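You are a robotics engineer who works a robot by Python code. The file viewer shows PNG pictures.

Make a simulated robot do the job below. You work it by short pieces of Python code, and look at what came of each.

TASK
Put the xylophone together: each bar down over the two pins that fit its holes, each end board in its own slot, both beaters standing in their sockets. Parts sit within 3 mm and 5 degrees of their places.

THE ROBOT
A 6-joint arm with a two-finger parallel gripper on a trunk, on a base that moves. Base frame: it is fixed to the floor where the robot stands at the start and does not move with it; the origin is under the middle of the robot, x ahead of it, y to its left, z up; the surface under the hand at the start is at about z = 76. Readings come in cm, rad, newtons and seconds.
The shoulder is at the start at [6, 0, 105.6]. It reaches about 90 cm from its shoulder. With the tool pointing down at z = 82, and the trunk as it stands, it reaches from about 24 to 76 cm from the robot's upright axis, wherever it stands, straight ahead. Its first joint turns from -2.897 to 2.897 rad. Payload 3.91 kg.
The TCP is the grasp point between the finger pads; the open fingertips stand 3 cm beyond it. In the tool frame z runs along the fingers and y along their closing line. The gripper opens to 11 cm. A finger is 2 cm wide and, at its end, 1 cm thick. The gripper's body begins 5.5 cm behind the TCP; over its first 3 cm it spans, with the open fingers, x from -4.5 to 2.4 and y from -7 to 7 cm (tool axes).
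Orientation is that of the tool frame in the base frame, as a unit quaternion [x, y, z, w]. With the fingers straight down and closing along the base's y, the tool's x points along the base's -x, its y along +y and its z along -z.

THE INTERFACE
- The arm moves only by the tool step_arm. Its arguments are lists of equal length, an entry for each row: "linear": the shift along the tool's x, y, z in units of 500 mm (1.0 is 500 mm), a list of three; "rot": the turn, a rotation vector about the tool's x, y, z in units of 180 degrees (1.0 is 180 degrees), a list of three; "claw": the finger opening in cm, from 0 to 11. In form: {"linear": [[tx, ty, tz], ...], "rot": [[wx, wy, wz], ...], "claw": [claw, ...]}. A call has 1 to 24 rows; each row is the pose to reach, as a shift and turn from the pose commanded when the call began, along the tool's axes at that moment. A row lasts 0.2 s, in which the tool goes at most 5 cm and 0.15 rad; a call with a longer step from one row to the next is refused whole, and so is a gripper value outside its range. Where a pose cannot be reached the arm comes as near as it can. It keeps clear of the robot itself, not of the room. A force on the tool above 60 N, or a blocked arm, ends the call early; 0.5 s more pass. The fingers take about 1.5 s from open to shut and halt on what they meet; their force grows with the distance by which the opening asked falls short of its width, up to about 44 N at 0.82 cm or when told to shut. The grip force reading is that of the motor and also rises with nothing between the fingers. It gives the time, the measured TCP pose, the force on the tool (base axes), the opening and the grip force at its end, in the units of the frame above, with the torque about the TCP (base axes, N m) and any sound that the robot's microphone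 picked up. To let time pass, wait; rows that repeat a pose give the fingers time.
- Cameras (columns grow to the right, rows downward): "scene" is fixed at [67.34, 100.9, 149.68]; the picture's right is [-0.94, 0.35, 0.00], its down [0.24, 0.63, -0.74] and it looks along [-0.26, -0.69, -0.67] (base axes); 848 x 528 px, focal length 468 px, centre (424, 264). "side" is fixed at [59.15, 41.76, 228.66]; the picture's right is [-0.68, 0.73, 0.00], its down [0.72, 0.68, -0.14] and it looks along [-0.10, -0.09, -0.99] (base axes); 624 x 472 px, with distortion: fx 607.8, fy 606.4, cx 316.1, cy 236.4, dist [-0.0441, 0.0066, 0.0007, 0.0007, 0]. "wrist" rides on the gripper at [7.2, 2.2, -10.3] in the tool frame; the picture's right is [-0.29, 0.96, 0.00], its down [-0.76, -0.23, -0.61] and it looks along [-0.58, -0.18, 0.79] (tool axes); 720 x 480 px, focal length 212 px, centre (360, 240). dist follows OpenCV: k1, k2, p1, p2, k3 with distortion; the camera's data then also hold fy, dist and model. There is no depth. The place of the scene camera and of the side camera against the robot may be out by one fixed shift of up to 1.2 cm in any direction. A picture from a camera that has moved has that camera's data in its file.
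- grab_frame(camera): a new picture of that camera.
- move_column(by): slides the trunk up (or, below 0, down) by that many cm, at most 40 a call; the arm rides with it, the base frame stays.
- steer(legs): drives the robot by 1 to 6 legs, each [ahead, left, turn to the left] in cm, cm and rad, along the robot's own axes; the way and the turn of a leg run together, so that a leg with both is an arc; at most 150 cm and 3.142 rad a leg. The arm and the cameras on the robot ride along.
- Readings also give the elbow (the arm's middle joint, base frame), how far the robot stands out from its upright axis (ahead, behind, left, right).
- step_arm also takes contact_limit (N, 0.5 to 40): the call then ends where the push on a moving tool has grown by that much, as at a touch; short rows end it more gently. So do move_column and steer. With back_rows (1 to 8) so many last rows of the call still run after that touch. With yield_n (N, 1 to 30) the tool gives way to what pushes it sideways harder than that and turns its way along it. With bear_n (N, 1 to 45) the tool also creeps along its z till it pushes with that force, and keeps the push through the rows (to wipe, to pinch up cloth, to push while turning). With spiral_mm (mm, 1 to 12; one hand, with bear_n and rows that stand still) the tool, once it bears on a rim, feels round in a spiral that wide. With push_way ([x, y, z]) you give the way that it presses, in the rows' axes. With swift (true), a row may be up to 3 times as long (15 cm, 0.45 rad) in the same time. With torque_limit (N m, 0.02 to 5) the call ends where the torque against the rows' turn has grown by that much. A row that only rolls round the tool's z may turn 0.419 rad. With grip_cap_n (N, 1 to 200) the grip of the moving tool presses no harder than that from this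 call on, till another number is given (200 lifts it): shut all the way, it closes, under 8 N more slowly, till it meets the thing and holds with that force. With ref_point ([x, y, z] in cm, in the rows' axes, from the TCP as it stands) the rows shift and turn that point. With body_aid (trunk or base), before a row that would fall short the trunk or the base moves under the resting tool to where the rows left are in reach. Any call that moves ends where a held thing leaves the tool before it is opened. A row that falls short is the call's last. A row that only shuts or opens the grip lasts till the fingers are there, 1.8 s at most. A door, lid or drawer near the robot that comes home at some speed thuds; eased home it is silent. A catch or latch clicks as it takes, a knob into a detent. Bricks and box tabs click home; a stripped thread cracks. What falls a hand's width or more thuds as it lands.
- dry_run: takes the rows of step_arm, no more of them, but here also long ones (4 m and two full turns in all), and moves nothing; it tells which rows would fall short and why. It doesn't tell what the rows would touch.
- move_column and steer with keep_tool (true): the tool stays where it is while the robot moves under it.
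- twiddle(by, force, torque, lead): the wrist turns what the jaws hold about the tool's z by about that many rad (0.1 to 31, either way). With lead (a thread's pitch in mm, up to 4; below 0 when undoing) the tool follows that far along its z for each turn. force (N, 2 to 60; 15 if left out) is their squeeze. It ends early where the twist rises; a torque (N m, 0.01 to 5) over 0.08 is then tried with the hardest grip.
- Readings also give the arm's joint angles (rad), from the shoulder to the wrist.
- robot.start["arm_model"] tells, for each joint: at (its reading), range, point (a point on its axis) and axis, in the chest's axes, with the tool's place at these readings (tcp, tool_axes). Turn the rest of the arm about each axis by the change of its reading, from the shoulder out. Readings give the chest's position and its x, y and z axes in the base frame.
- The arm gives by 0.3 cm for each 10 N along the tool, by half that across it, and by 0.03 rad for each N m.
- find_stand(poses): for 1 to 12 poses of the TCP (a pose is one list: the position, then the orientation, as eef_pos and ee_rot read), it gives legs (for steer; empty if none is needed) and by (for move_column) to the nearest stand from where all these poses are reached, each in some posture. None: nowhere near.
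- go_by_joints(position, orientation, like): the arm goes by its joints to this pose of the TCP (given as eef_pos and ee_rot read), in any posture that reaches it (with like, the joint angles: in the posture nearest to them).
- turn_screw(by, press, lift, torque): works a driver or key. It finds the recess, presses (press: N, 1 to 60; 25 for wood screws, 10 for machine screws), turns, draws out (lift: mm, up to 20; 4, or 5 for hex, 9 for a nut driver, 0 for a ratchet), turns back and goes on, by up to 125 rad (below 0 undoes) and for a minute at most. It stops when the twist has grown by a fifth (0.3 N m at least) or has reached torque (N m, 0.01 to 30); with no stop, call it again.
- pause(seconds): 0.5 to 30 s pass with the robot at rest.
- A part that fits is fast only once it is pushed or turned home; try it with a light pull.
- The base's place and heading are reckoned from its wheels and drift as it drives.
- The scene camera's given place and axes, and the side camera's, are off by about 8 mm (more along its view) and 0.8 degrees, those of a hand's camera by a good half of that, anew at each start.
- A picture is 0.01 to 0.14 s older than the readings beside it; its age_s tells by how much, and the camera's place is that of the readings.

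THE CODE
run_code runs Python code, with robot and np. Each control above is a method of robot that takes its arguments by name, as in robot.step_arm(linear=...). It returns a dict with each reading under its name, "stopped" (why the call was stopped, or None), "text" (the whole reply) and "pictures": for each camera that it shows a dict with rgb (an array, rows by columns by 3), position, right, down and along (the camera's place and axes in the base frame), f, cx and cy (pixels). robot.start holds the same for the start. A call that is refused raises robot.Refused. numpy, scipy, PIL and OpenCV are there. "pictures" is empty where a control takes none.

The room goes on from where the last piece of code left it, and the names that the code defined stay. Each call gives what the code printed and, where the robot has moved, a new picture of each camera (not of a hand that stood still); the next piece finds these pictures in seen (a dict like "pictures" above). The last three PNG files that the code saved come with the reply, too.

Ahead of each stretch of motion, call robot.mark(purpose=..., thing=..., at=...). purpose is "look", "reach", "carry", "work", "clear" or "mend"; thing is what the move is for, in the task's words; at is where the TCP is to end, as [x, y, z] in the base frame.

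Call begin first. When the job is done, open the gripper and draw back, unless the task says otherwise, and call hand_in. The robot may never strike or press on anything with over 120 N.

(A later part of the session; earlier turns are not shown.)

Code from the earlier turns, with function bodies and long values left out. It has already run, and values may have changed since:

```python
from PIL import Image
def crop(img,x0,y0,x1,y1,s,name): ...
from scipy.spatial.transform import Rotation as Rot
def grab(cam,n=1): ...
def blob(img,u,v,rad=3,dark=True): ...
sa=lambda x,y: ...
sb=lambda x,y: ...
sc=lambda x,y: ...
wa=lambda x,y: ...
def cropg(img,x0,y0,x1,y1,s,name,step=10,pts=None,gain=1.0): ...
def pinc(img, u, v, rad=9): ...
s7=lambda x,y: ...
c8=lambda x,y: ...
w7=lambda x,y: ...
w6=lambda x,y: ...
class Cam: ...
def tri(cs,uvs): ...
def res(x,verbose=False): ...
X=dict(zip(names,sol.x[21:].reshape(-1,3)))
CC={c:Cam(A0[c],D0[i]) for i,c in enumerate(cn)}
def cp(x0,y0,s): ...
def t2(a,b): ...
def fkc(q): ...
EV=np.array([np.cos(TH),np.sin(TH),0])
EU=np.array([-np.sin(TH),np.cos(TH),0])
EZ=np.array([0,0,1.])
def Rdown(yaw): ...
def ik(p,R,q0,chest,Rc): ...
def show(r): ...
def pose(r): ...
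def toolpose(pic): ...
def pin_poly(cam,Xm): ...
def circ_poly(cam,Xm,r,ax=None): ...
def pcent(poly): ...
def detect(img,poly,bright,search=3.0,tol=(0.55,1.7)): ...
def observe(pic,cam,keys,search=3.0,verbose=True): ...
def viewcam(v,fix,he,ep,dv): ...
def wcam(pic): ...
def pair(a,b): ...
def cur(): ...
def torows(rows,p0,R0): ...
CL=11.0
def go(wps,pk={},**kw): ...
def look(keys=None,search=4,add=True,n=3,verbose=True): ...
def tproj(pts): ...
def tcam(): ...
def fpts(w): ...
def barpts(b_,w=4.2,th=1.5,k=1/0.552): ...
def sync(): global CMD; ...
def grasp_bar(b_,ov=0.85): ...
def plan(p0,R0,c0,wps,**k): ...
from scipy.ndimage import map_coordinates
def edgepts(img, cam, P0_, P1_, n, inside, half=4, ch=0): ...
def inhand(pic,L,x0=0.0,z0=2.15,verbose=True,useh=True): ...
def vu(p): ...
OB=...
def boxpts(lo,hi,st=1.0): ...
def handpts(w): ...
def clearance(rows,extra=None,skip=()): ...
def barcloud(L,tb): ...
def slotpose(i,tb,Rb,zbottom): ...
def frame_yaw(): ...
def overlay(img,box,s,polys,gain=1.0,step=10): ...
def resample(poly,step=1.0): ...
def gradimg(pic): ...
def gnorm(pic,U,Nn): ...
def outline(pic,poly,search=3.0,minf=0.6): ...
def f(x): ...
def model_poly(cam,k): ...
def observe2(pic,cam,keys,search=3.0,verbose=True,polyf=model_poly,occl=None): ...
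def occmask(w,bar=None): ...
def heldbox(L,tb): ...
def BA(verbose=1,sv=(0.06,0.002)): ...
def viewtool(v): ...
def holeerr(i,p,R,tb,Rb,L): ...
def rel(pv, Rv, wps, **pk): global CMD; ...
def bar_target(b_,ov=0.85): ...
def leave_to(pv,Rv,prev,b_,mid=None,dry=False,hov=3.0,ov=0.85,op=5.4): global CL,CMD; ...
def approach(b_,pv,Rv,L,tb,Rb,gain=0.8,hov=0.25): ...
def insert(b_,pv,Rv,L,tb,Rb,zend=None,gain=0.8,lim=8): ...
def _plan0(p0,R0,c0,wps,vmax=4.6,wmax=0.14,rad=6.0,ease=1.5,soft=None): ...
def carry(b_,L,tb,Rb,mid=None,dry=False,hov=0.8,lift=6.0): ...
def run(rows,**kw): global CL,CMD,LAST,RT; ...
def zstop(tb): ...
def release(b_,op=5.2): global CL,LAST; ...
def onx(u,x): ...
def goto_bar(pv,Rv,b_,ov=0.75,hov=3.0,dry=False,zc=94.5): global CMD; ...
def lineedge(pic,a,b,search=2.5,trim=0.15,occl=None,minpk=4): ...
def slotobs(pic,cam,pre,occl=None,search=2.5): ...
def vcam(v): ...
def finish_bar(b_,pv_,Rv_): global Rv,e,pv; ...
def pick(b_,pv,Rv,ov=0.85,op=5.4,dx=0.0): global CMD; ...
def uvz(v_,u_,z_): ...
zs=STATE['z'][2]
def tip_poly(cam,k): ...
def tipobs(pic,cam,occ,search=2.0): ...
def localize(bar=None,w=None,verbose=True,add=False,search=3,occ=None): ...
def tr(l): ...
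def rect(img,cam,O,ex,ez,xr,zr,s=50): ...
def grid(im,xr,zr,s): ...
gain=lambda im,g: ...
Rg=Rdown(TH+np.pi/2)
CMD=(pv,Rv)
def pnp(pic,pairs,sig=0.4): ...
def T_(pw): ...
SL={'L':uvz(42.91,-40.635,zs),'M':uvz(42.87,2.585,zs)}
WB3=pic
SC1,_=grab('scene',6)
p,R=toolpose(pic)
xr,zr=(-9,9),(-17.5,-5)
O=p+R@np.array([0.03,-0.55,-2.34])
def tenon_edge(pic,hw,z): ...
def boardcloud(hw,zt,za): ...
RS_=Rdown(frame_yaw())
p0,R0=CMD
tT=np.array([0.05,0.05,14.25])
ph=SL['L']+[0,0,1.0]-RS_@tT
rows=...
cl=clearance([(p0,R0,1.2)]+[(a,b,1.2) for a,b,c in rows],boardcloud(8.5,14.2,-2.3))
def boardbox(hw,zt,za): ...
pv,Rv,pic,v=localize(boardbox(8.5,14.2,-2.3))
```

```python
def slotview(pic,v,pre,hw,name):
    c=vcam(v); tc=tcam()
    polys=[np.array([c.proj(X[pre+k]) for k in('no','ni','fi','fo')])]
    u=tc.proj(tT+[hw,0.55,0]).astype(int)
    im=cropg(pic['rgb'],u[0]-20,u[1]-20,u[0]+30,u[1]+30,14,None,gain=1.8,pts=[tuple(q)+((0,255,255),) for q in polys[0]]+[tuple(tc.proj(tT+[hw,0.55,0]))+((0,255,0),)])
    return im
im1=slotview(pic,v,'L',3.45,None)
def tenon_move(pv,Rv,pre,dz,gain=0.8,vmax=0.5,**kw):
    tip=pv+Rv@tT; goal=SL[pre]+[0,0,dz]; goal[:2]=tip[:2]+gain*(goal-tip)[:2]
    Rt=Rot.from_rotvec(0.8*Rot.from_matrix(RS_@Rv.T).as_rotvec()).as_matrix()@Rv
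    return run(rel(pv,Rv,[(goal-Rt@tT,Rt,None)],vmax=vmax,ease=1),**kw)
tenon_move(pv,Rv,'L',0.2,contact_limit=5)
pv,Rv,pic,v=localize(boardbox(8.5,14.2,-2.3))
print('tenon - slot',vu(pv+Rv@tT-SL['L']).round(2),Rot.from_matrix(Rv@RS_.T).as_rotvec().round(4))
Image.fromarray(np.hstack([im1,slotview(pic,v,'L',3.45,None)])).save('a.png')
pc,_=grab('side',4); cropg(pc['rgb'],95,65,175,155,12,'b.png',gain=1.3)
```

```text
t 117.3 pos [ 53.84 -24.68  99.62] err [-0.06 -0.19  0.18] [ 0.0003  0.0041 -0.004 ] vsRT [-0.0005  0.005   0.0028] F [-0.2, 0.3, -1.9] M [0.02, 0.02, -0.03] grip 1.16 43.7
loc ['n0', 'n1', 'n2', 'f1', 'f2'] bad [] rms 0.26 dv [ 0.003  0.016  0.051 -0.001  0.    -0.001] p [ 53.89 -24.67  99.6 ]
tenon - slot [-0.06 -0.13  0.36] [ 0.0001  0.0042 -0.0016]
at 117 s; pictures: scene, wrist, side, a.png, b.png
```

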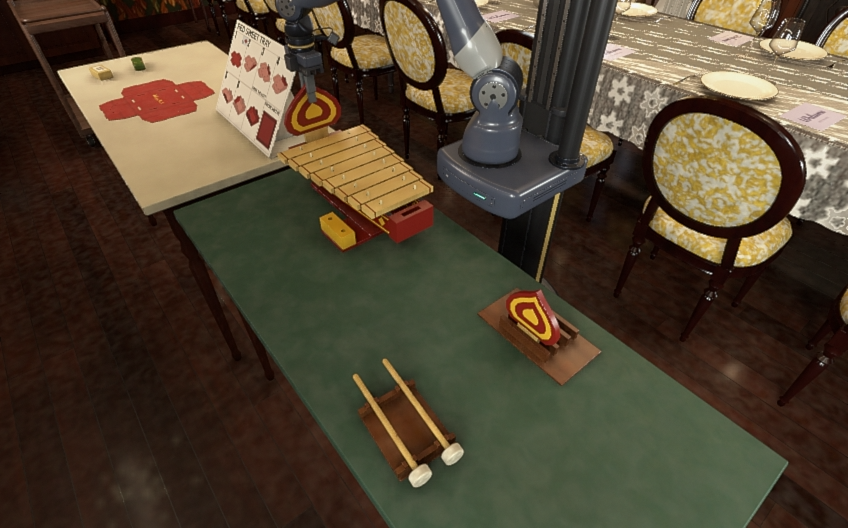

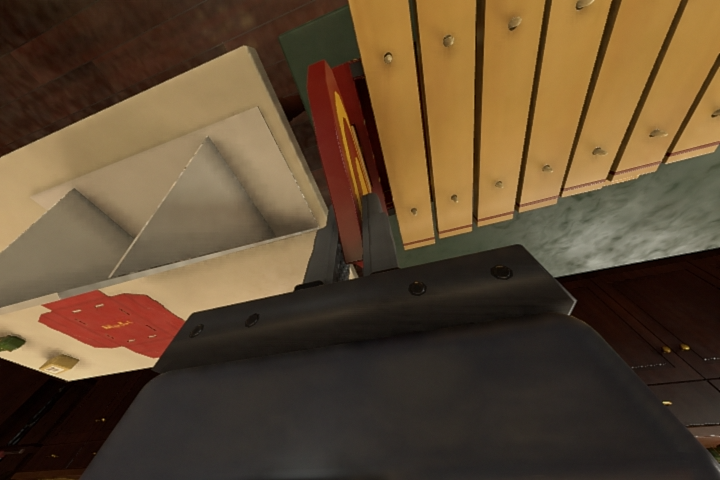

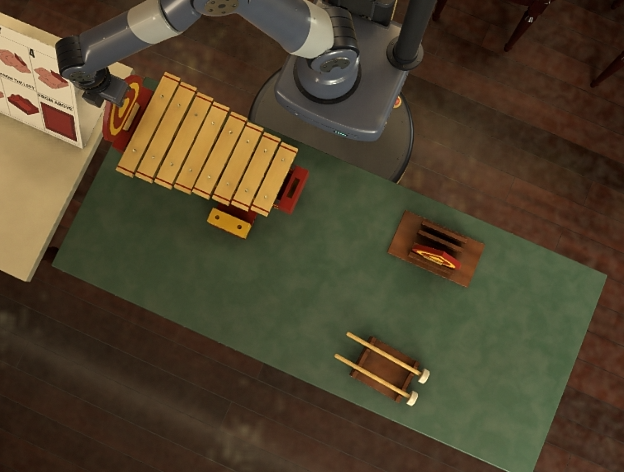

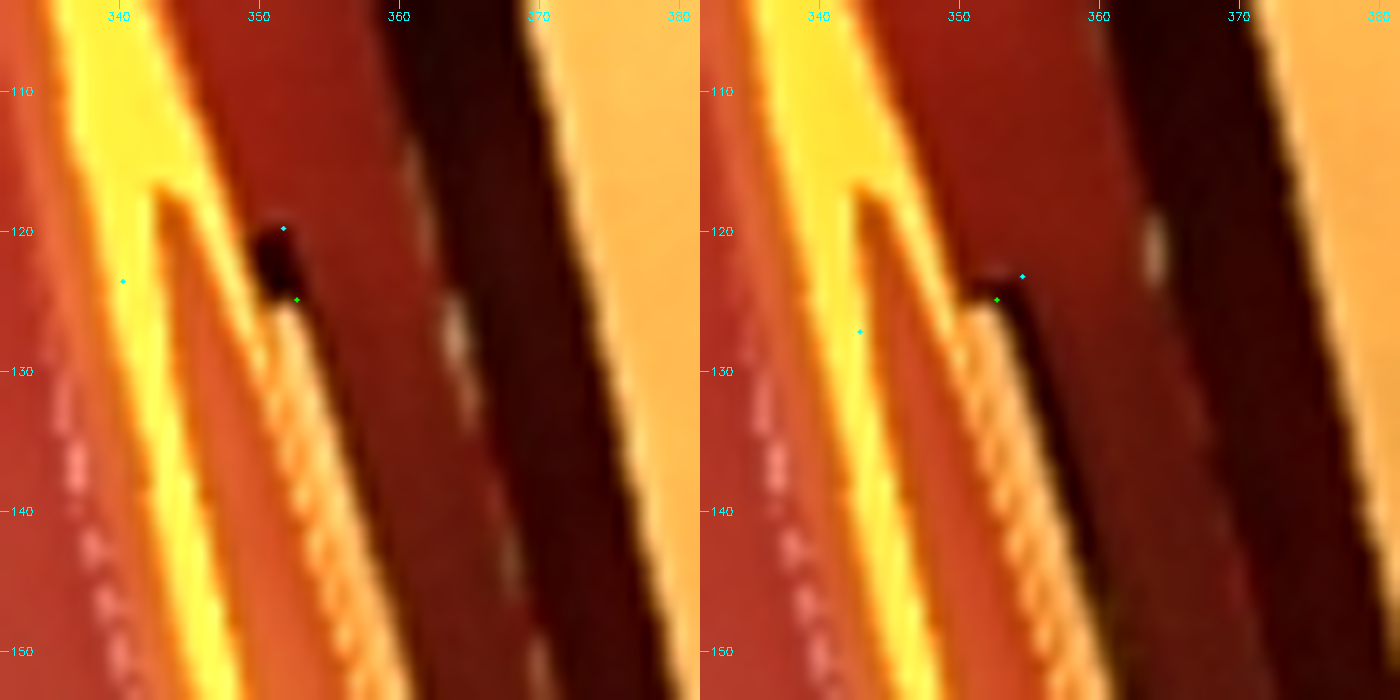

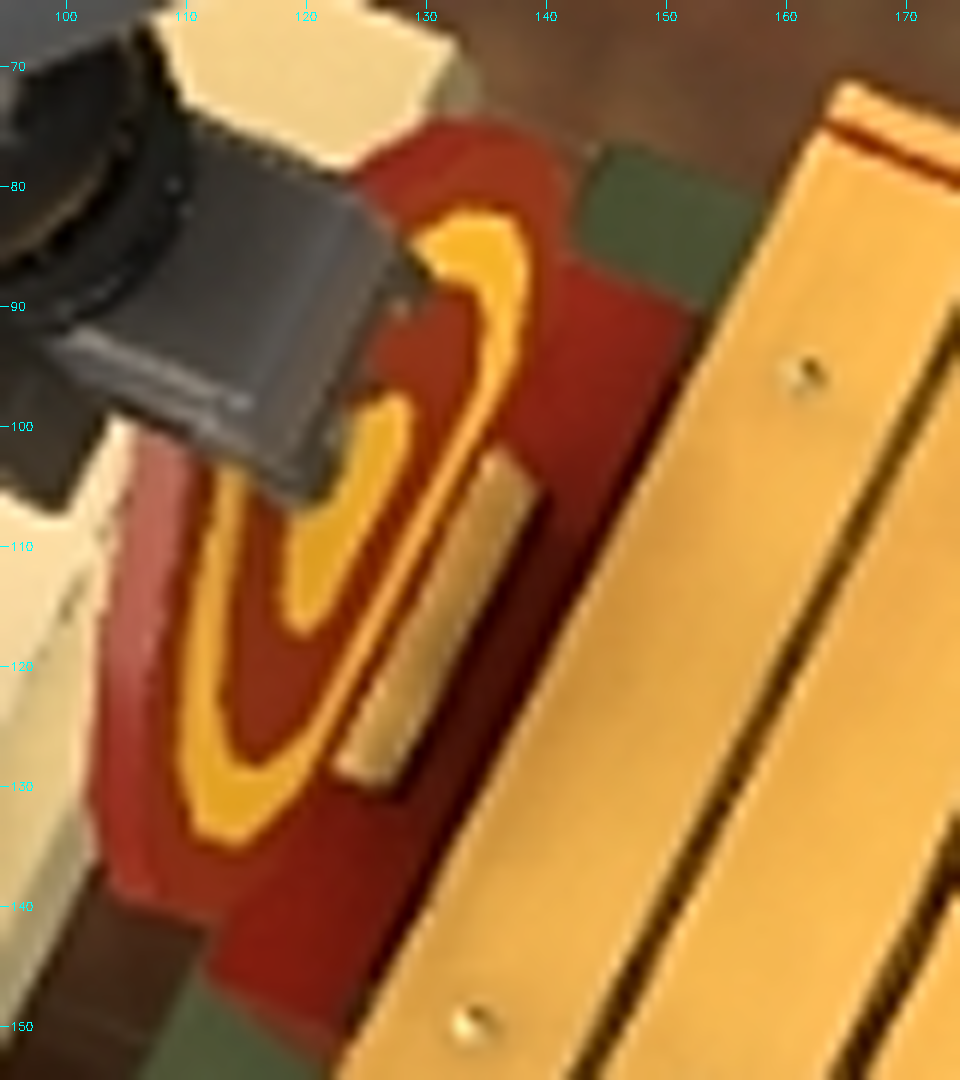

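```python
def tenon_in(pv,Rv,pre,gain=0.7,depth=3.4,lim=7):
    tip=pv+Rv@tT; g=SL[pre].copy(); g[:2]=tip[:2]+gain*(g-tip)[:2]
    Rt=Rot.from_rotvec(0.7*Rot.from_matrix(RS_@Rv.T).as_rotvec()).as_matrix()@Rv
    z1=max(0.15,(tip-SL[pre])[2]-0.25)
    global CMD
    CMD=(pv,Rv); pa=g+[0,0,z1]-Rt@tT
    rows=[(pa,Rt,CL)]+plan(pa,Rt,CL,[(g-[0,0,depth]-Rt@tT,Rt,None)],vmax=0.5,ease=1.5)
    return run(rows,contact_limit=lim)
tenon_in(pv,Rv,'L')
pv,Rv,pic,v=localize(boardbox(8.5,14.2,-2.3))
print('tenon - slot',vu(pv+Rv@tT-SL['L']).round(2),Rot.from_matrix(Rv@RS_.T).as_rotvec().round(4))
Image.fromarray(slotview(pic,v,'L',3.45,None)).save('a.png')
pc,_=grab('side',4); cropg(pc['rgb'],95,65,175,155,12,'b.png',gain=1.3)
```

```text
STOPPED stopped in row 10: the force on the tool changed by as much as was ask
t 120.0 pos [ 53.74 -24.59  96.2 ] err [0. 0. 0.] [0. 0. 0.] vsRT [0.0018 0.0012 0.0023] F [-1.7, 1.0, -0.7] M [0.12, 0.04, -0.01] grip 1.16 44.1
loc ['n0', 'n1', 'n2', 'f0', 'f1'] bad [] rms 0.33 dv [-0.     0.069 -0.023 -0.002  0.001 -0.001] p [ 53.81 -24.58  96.27]
tenon - slot [ 0.   -0.02 -2.97] [ 0.003  -0.0029  0.0001]
at 120 s; pictures: scene, wrist, side, a.png, b.png
```

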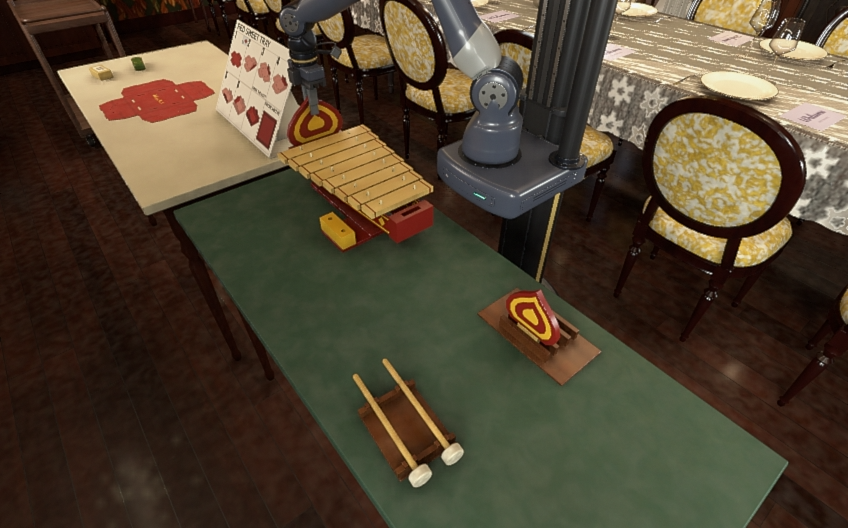

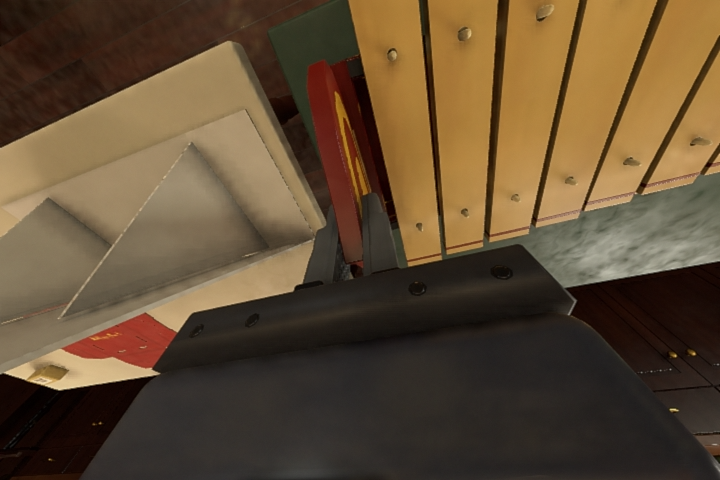

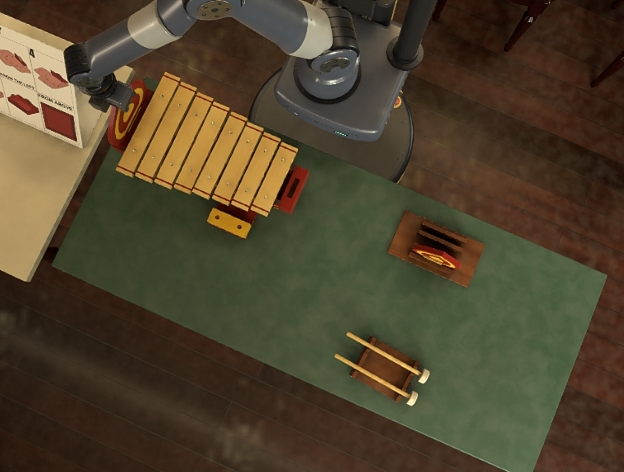

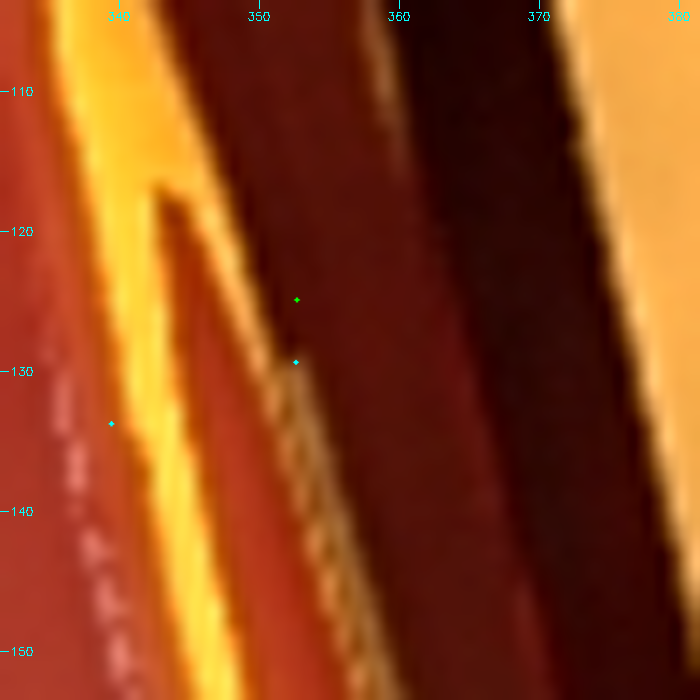

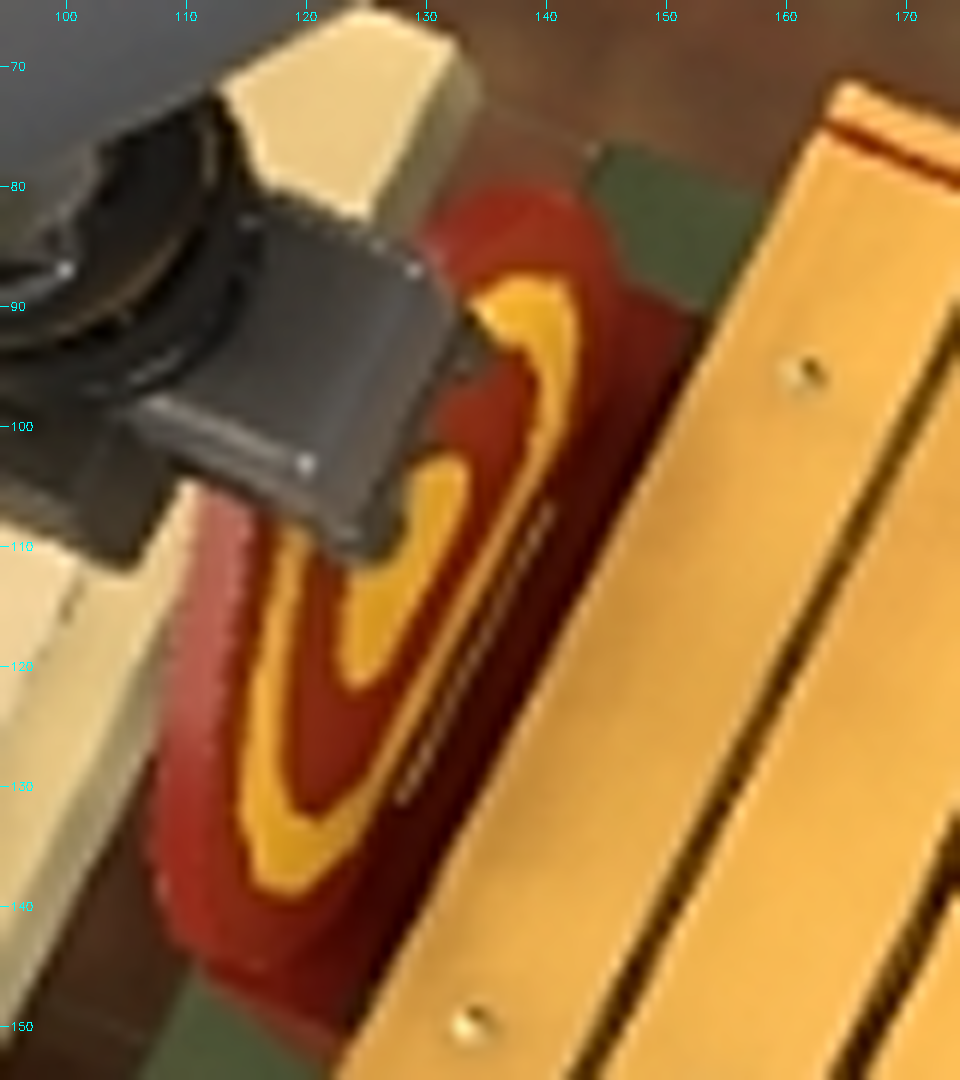

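```python
SD_before=pc; SCb,_=grab('scene',5); Wb=pic
robot.mark(purpose="clear",thing="large end board",at=(pv+[0,0,7]).round(2).tolist())
LAST=robot.step_arm(linear=[[0,0,0]],rot=[[0,0,0]],claw=[3.2]); CL=3.2
pv,Rv,pic,v=localize(boardbox(8.5,14.2,-2.3))
SCa,_=grab('scene',5); SDa,_=grab('side',5)
xr,zr=(-9,9),(-1,15)
O=SL['L']+0.58*EU
ims=[grid(gain(rect(s_['rgb'],CC['scene'],O,-EV,EZ,xr,zr,42),1.4),xr,zr,42) for s_ in(SCb,SCa)]
Image.fromarray(np.hstack(ims)).save('a.png')
ims=[grid(gain(rect(s_['rgb'],CC['side'],O,-EV,EZ,xr,zr,42),1.4),xr,zr,42) for s_ in(SD_before,SDa)]
Image.fromarray(np.hstack(ims)).save('b.png')
Image.fromarray(np.hstack([cropg(s_['rgb'],280,40,420,280,5,None,gain=1.6) for s_ in(Wb,pic)])).save('c.png')
```

```text
loc ['n0', 'n1', 'n2'] bad [] rms 0.08 dv [ 0.003  0.049  0.022 -0.001  0.     0.   ] p [ 53.77 -24.6   96.16]
at 121 s; pictures: scene, wrist, side, a.png, b.png, c.png
```

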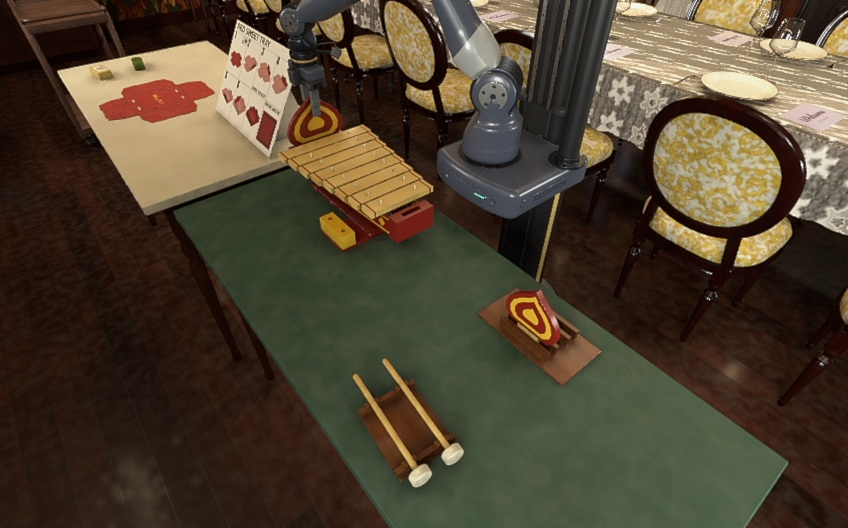

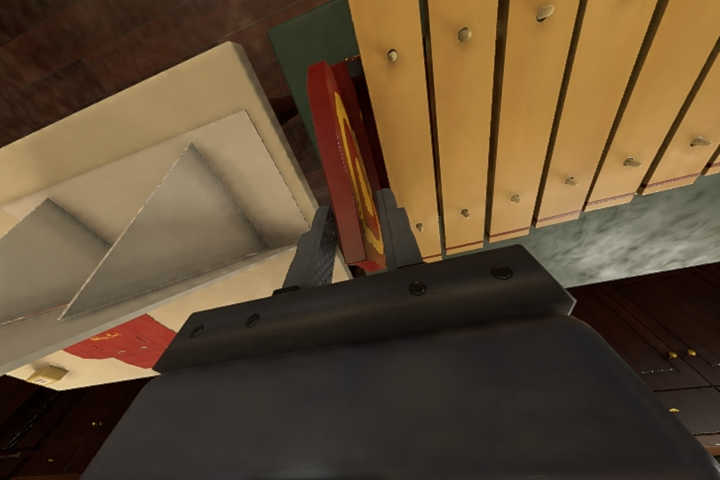

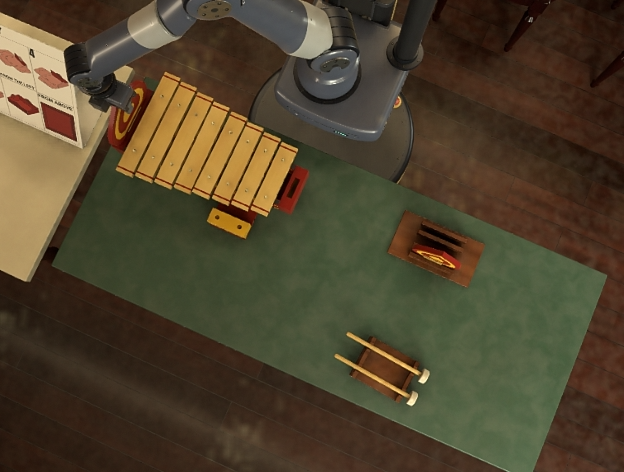

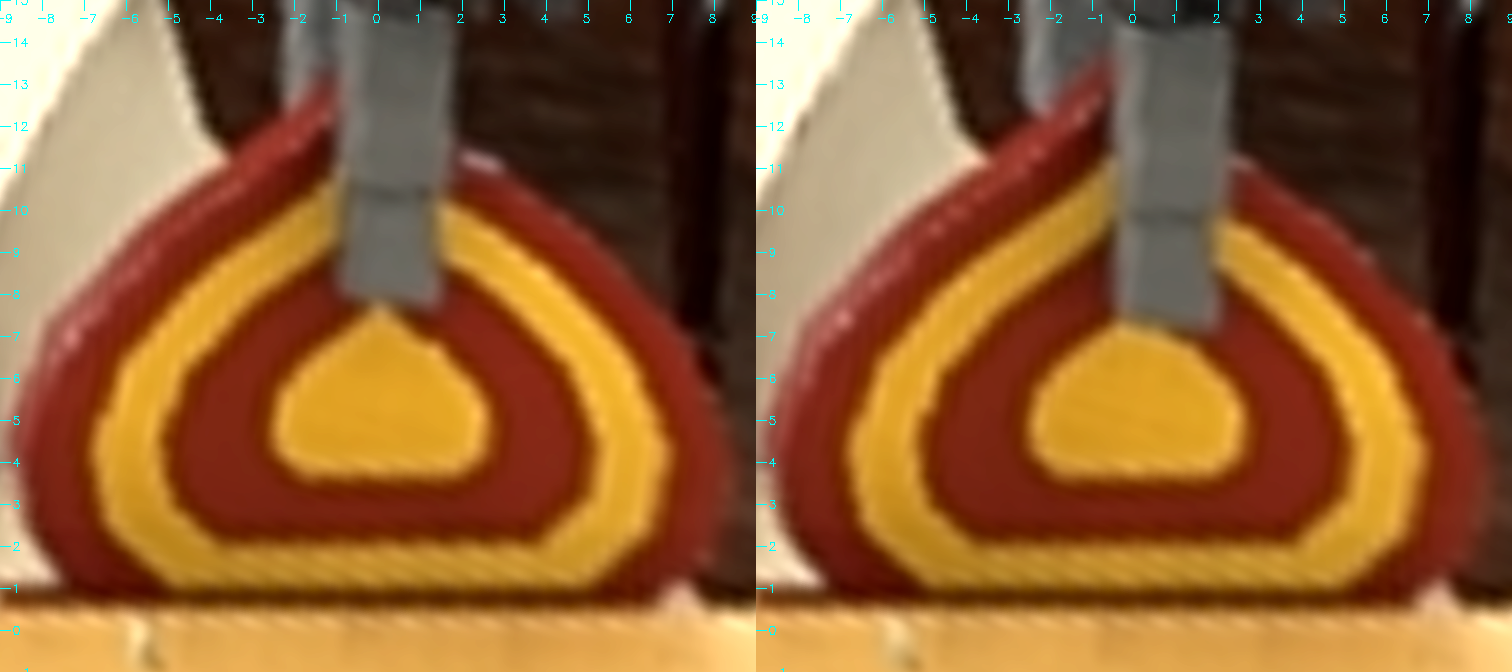

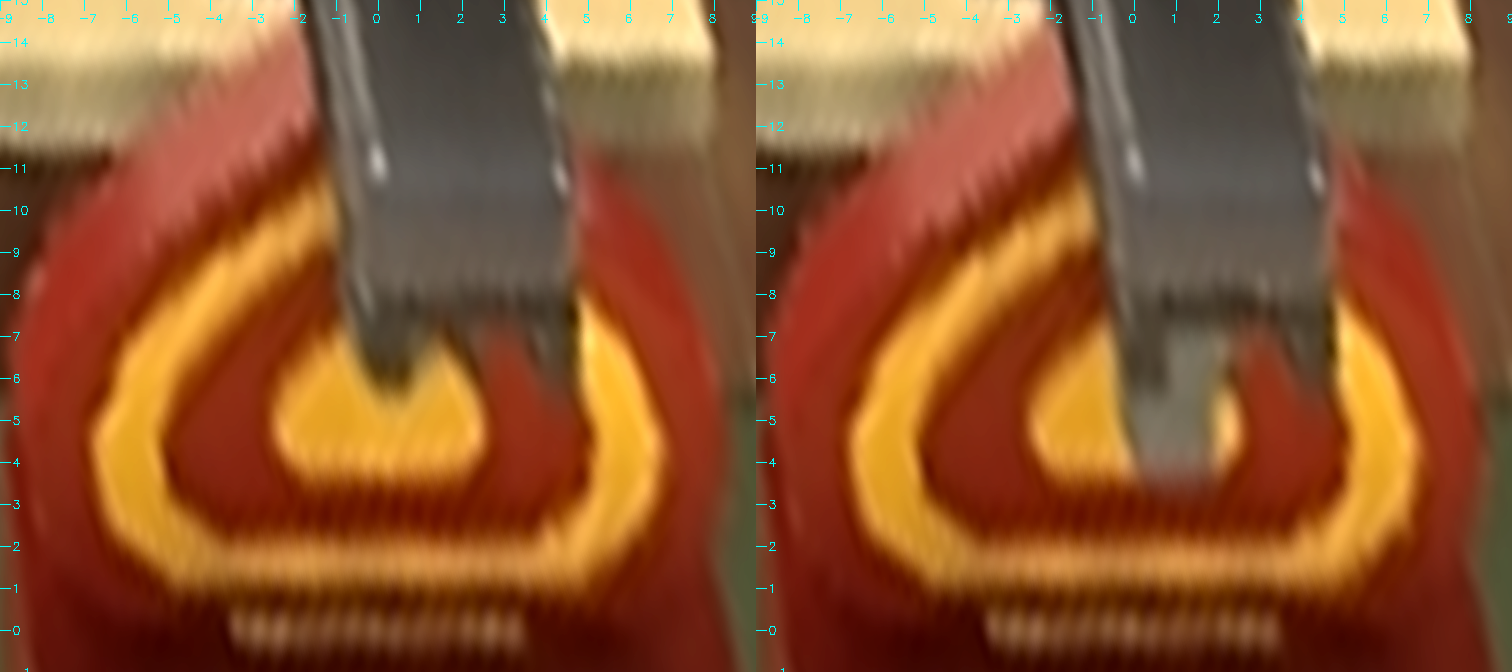

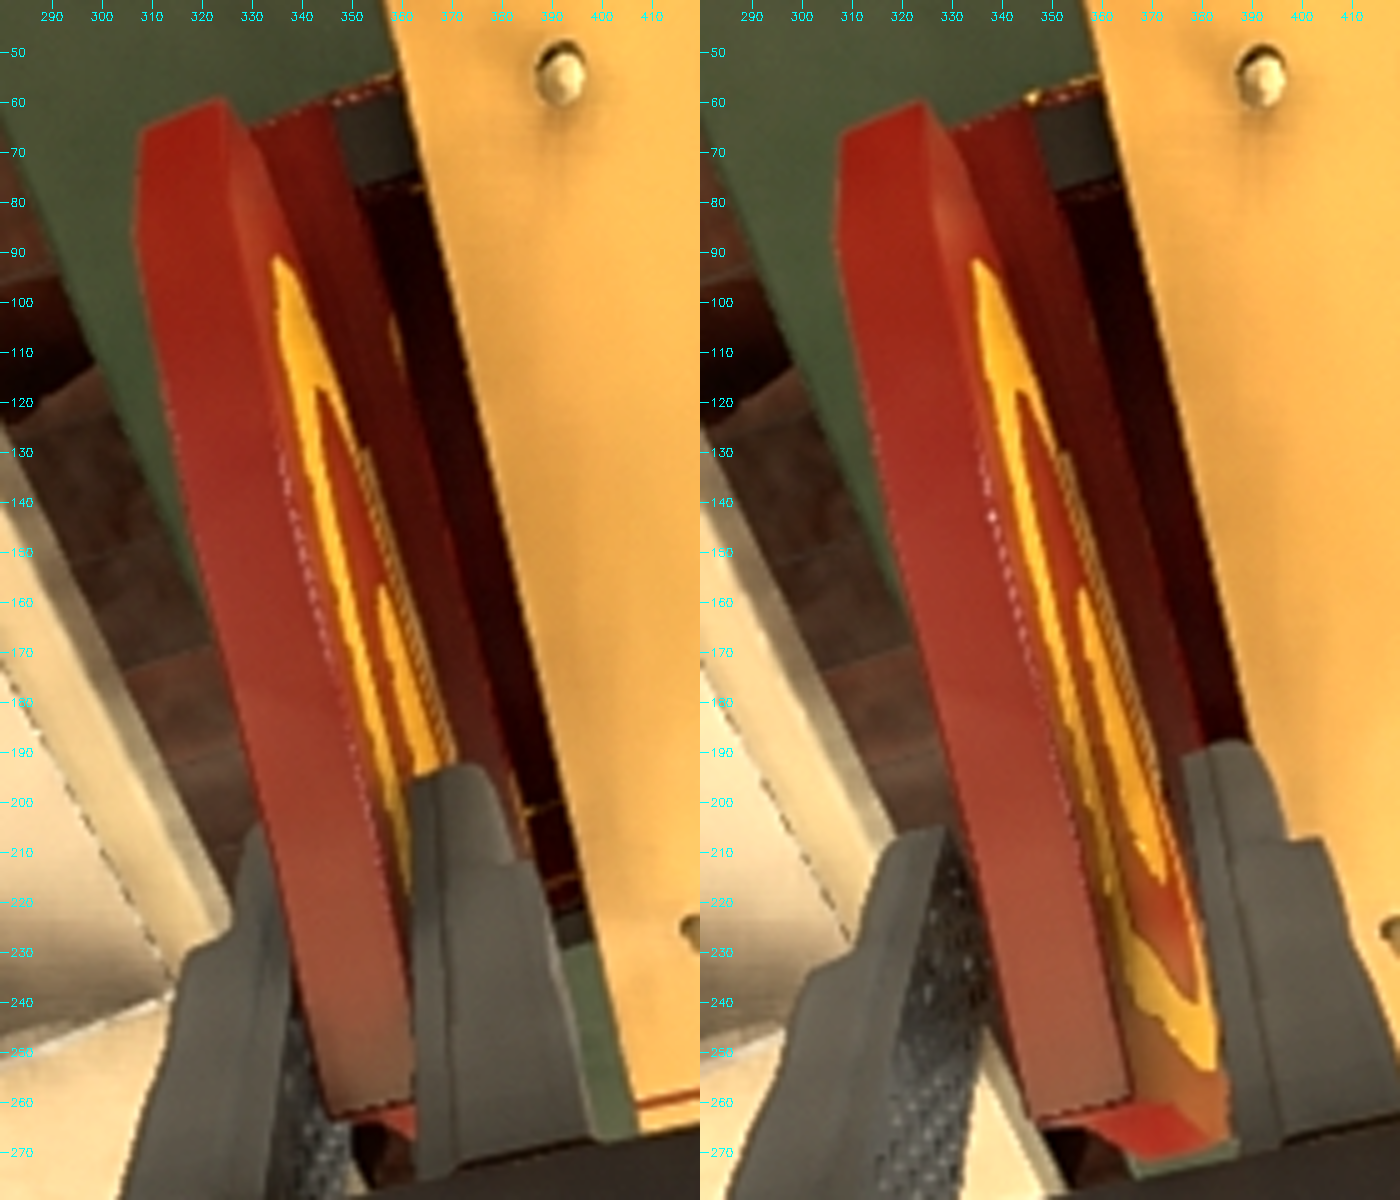

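```python
OB['big']=((34.4,-41.3,85),(51.4,-40,98.4))
ph=uvz(43.87,40.73,94.0)
rows=plan(pv,Rv,CL,[(pv+[0,0,9],Rv,CL),(uvz(43,-30,104.5),None,CL),(ph+[0,0,4],Rg,4.0),(ph,Rg,4.0)],vmax=4.9,wmax=0.145,rad=4); print(len(rows),[vu(q[0]).round(1).tolist() for q in rows[:5]],clearance(rows[1:]))
assert len(rows)<=24
CMD=(pv,Rv); robot.mark(purpose="reach",thing="small end board",at=uvz(43.87,40.73,87.5).round(2).tolist()); run(rows)
pic,_=grab('wrist',4); WS=pic
cropg(pic['rgb'],230,20,450,260,5,'a.png',gain=1.5)
```

```text
23 [[42.9, -40.7, 97.8], [42.9, -40.6, 102.2], [42.9, -37.3, 104.9], [43.0, -32.5, 104.6], [43.0, -27.7, 104.3]] {'small': (1.8, 20), 'big': (1.2, 0)}
t 126.3 pos [28.12 52.85 94.03] err [-0.15  0.08  0.03] [-0.0005 -0.003  -0.003 ] vsRT [-0.0013 -0.0007 -0.0009] F [0.4, 0.0, 0.0] M [0.03, 0.02, 0.01] grip 3.96 0.0
at 126 s; pictures: scene, wrist, side, a.png
```

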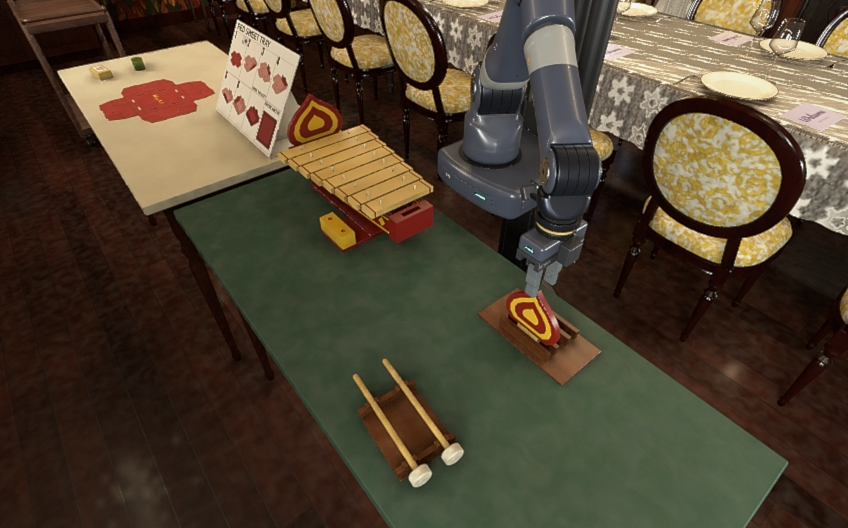

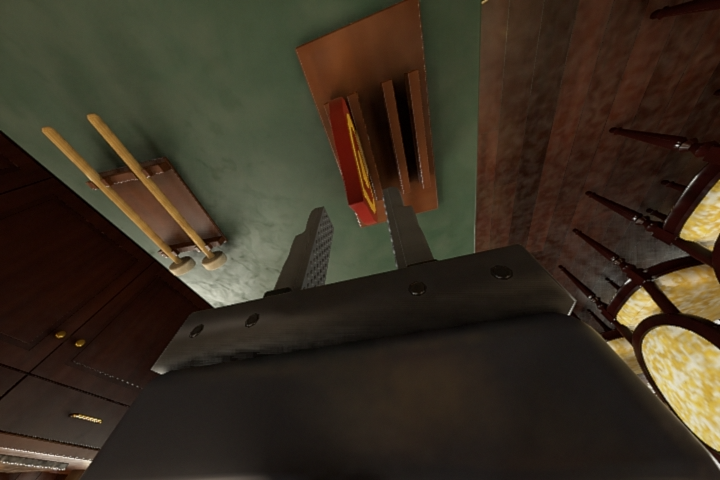

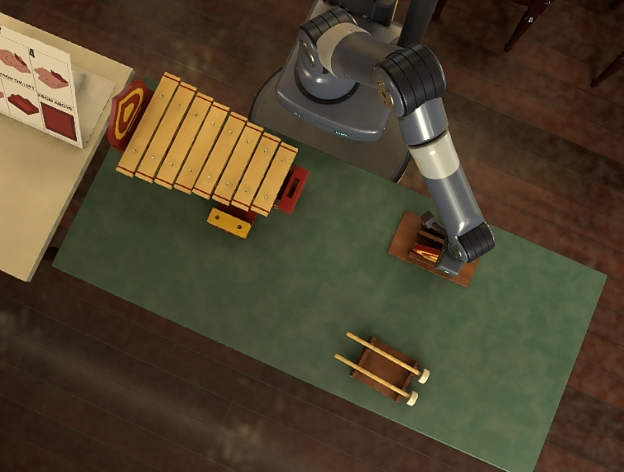

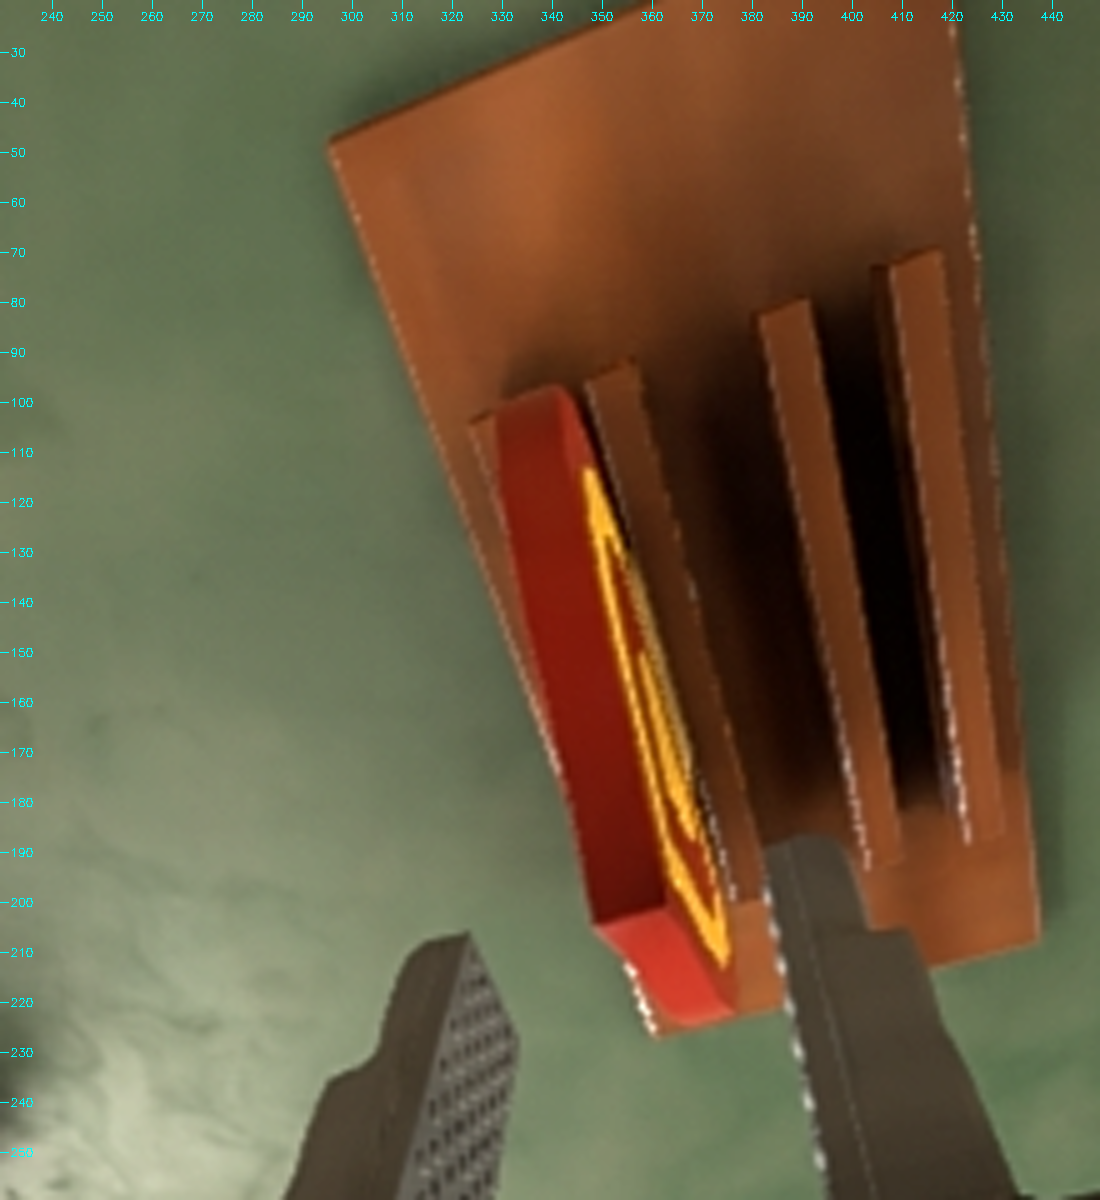

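```python
w=cp(230,20,5)
vS=pnp(WS,[(uvz(46.83,29.89,76.46),w(328,142)),(uvz(44.44,40.73,89.9),w(595,925)),(uvz(43.26,40.73,89.92),w(667,906)),(uvz(44.43,34.62,82.7),w(497,406)),(uvz(43.35,34.6,82.7),w(558,384)),(uvz(39.64,34.83,78.93),w(757,316)),(uvz(38.68,34.79,78.93),w(808,298))])
pv,Rv=viewtool(vS); print(vu(pv))
pg=uvz(43.87,40.73,87.3); pc_=pg.copy(); pc_[:2]=pv[:2]+0.7*(pg-pv)[:2]
rows=rel(pv,Rv,[(pc_,Rg,2.6)],vmax=2.0,ease=1.5)+[(pc_,Rg,0.0)]
run(rows)
pic,_=grab('wrist',4); WS2=pic
cropg(pic['rgb'],250,0,470,280,5,'a.png',gain=1.5)
```

```text
pnp [-0.1  0.5 -0.3 -0.4  0.5 -0.7 -0.1  0.6 -0.4  0.3  0.3  0.  -0.  -0.6] [-0.071 -0.109  0.116 -0.001  0.    -0.003]
[43.82226406 40.83445749 93.8761147 ]
t 128.4 pos [28.24 52.76 87.29] err [-0.01 -0.03 -0.01] [ 0.0024  0.0019 -0.0017] vsRT [ 0.0027 -0.0005  0.0004] F [-0.5, -0.4, 0.1] M [0.04, 0.03, -0.03] grip 1.16 44.3
at 128 s; pictures: scene, wrist, side, a.png
```

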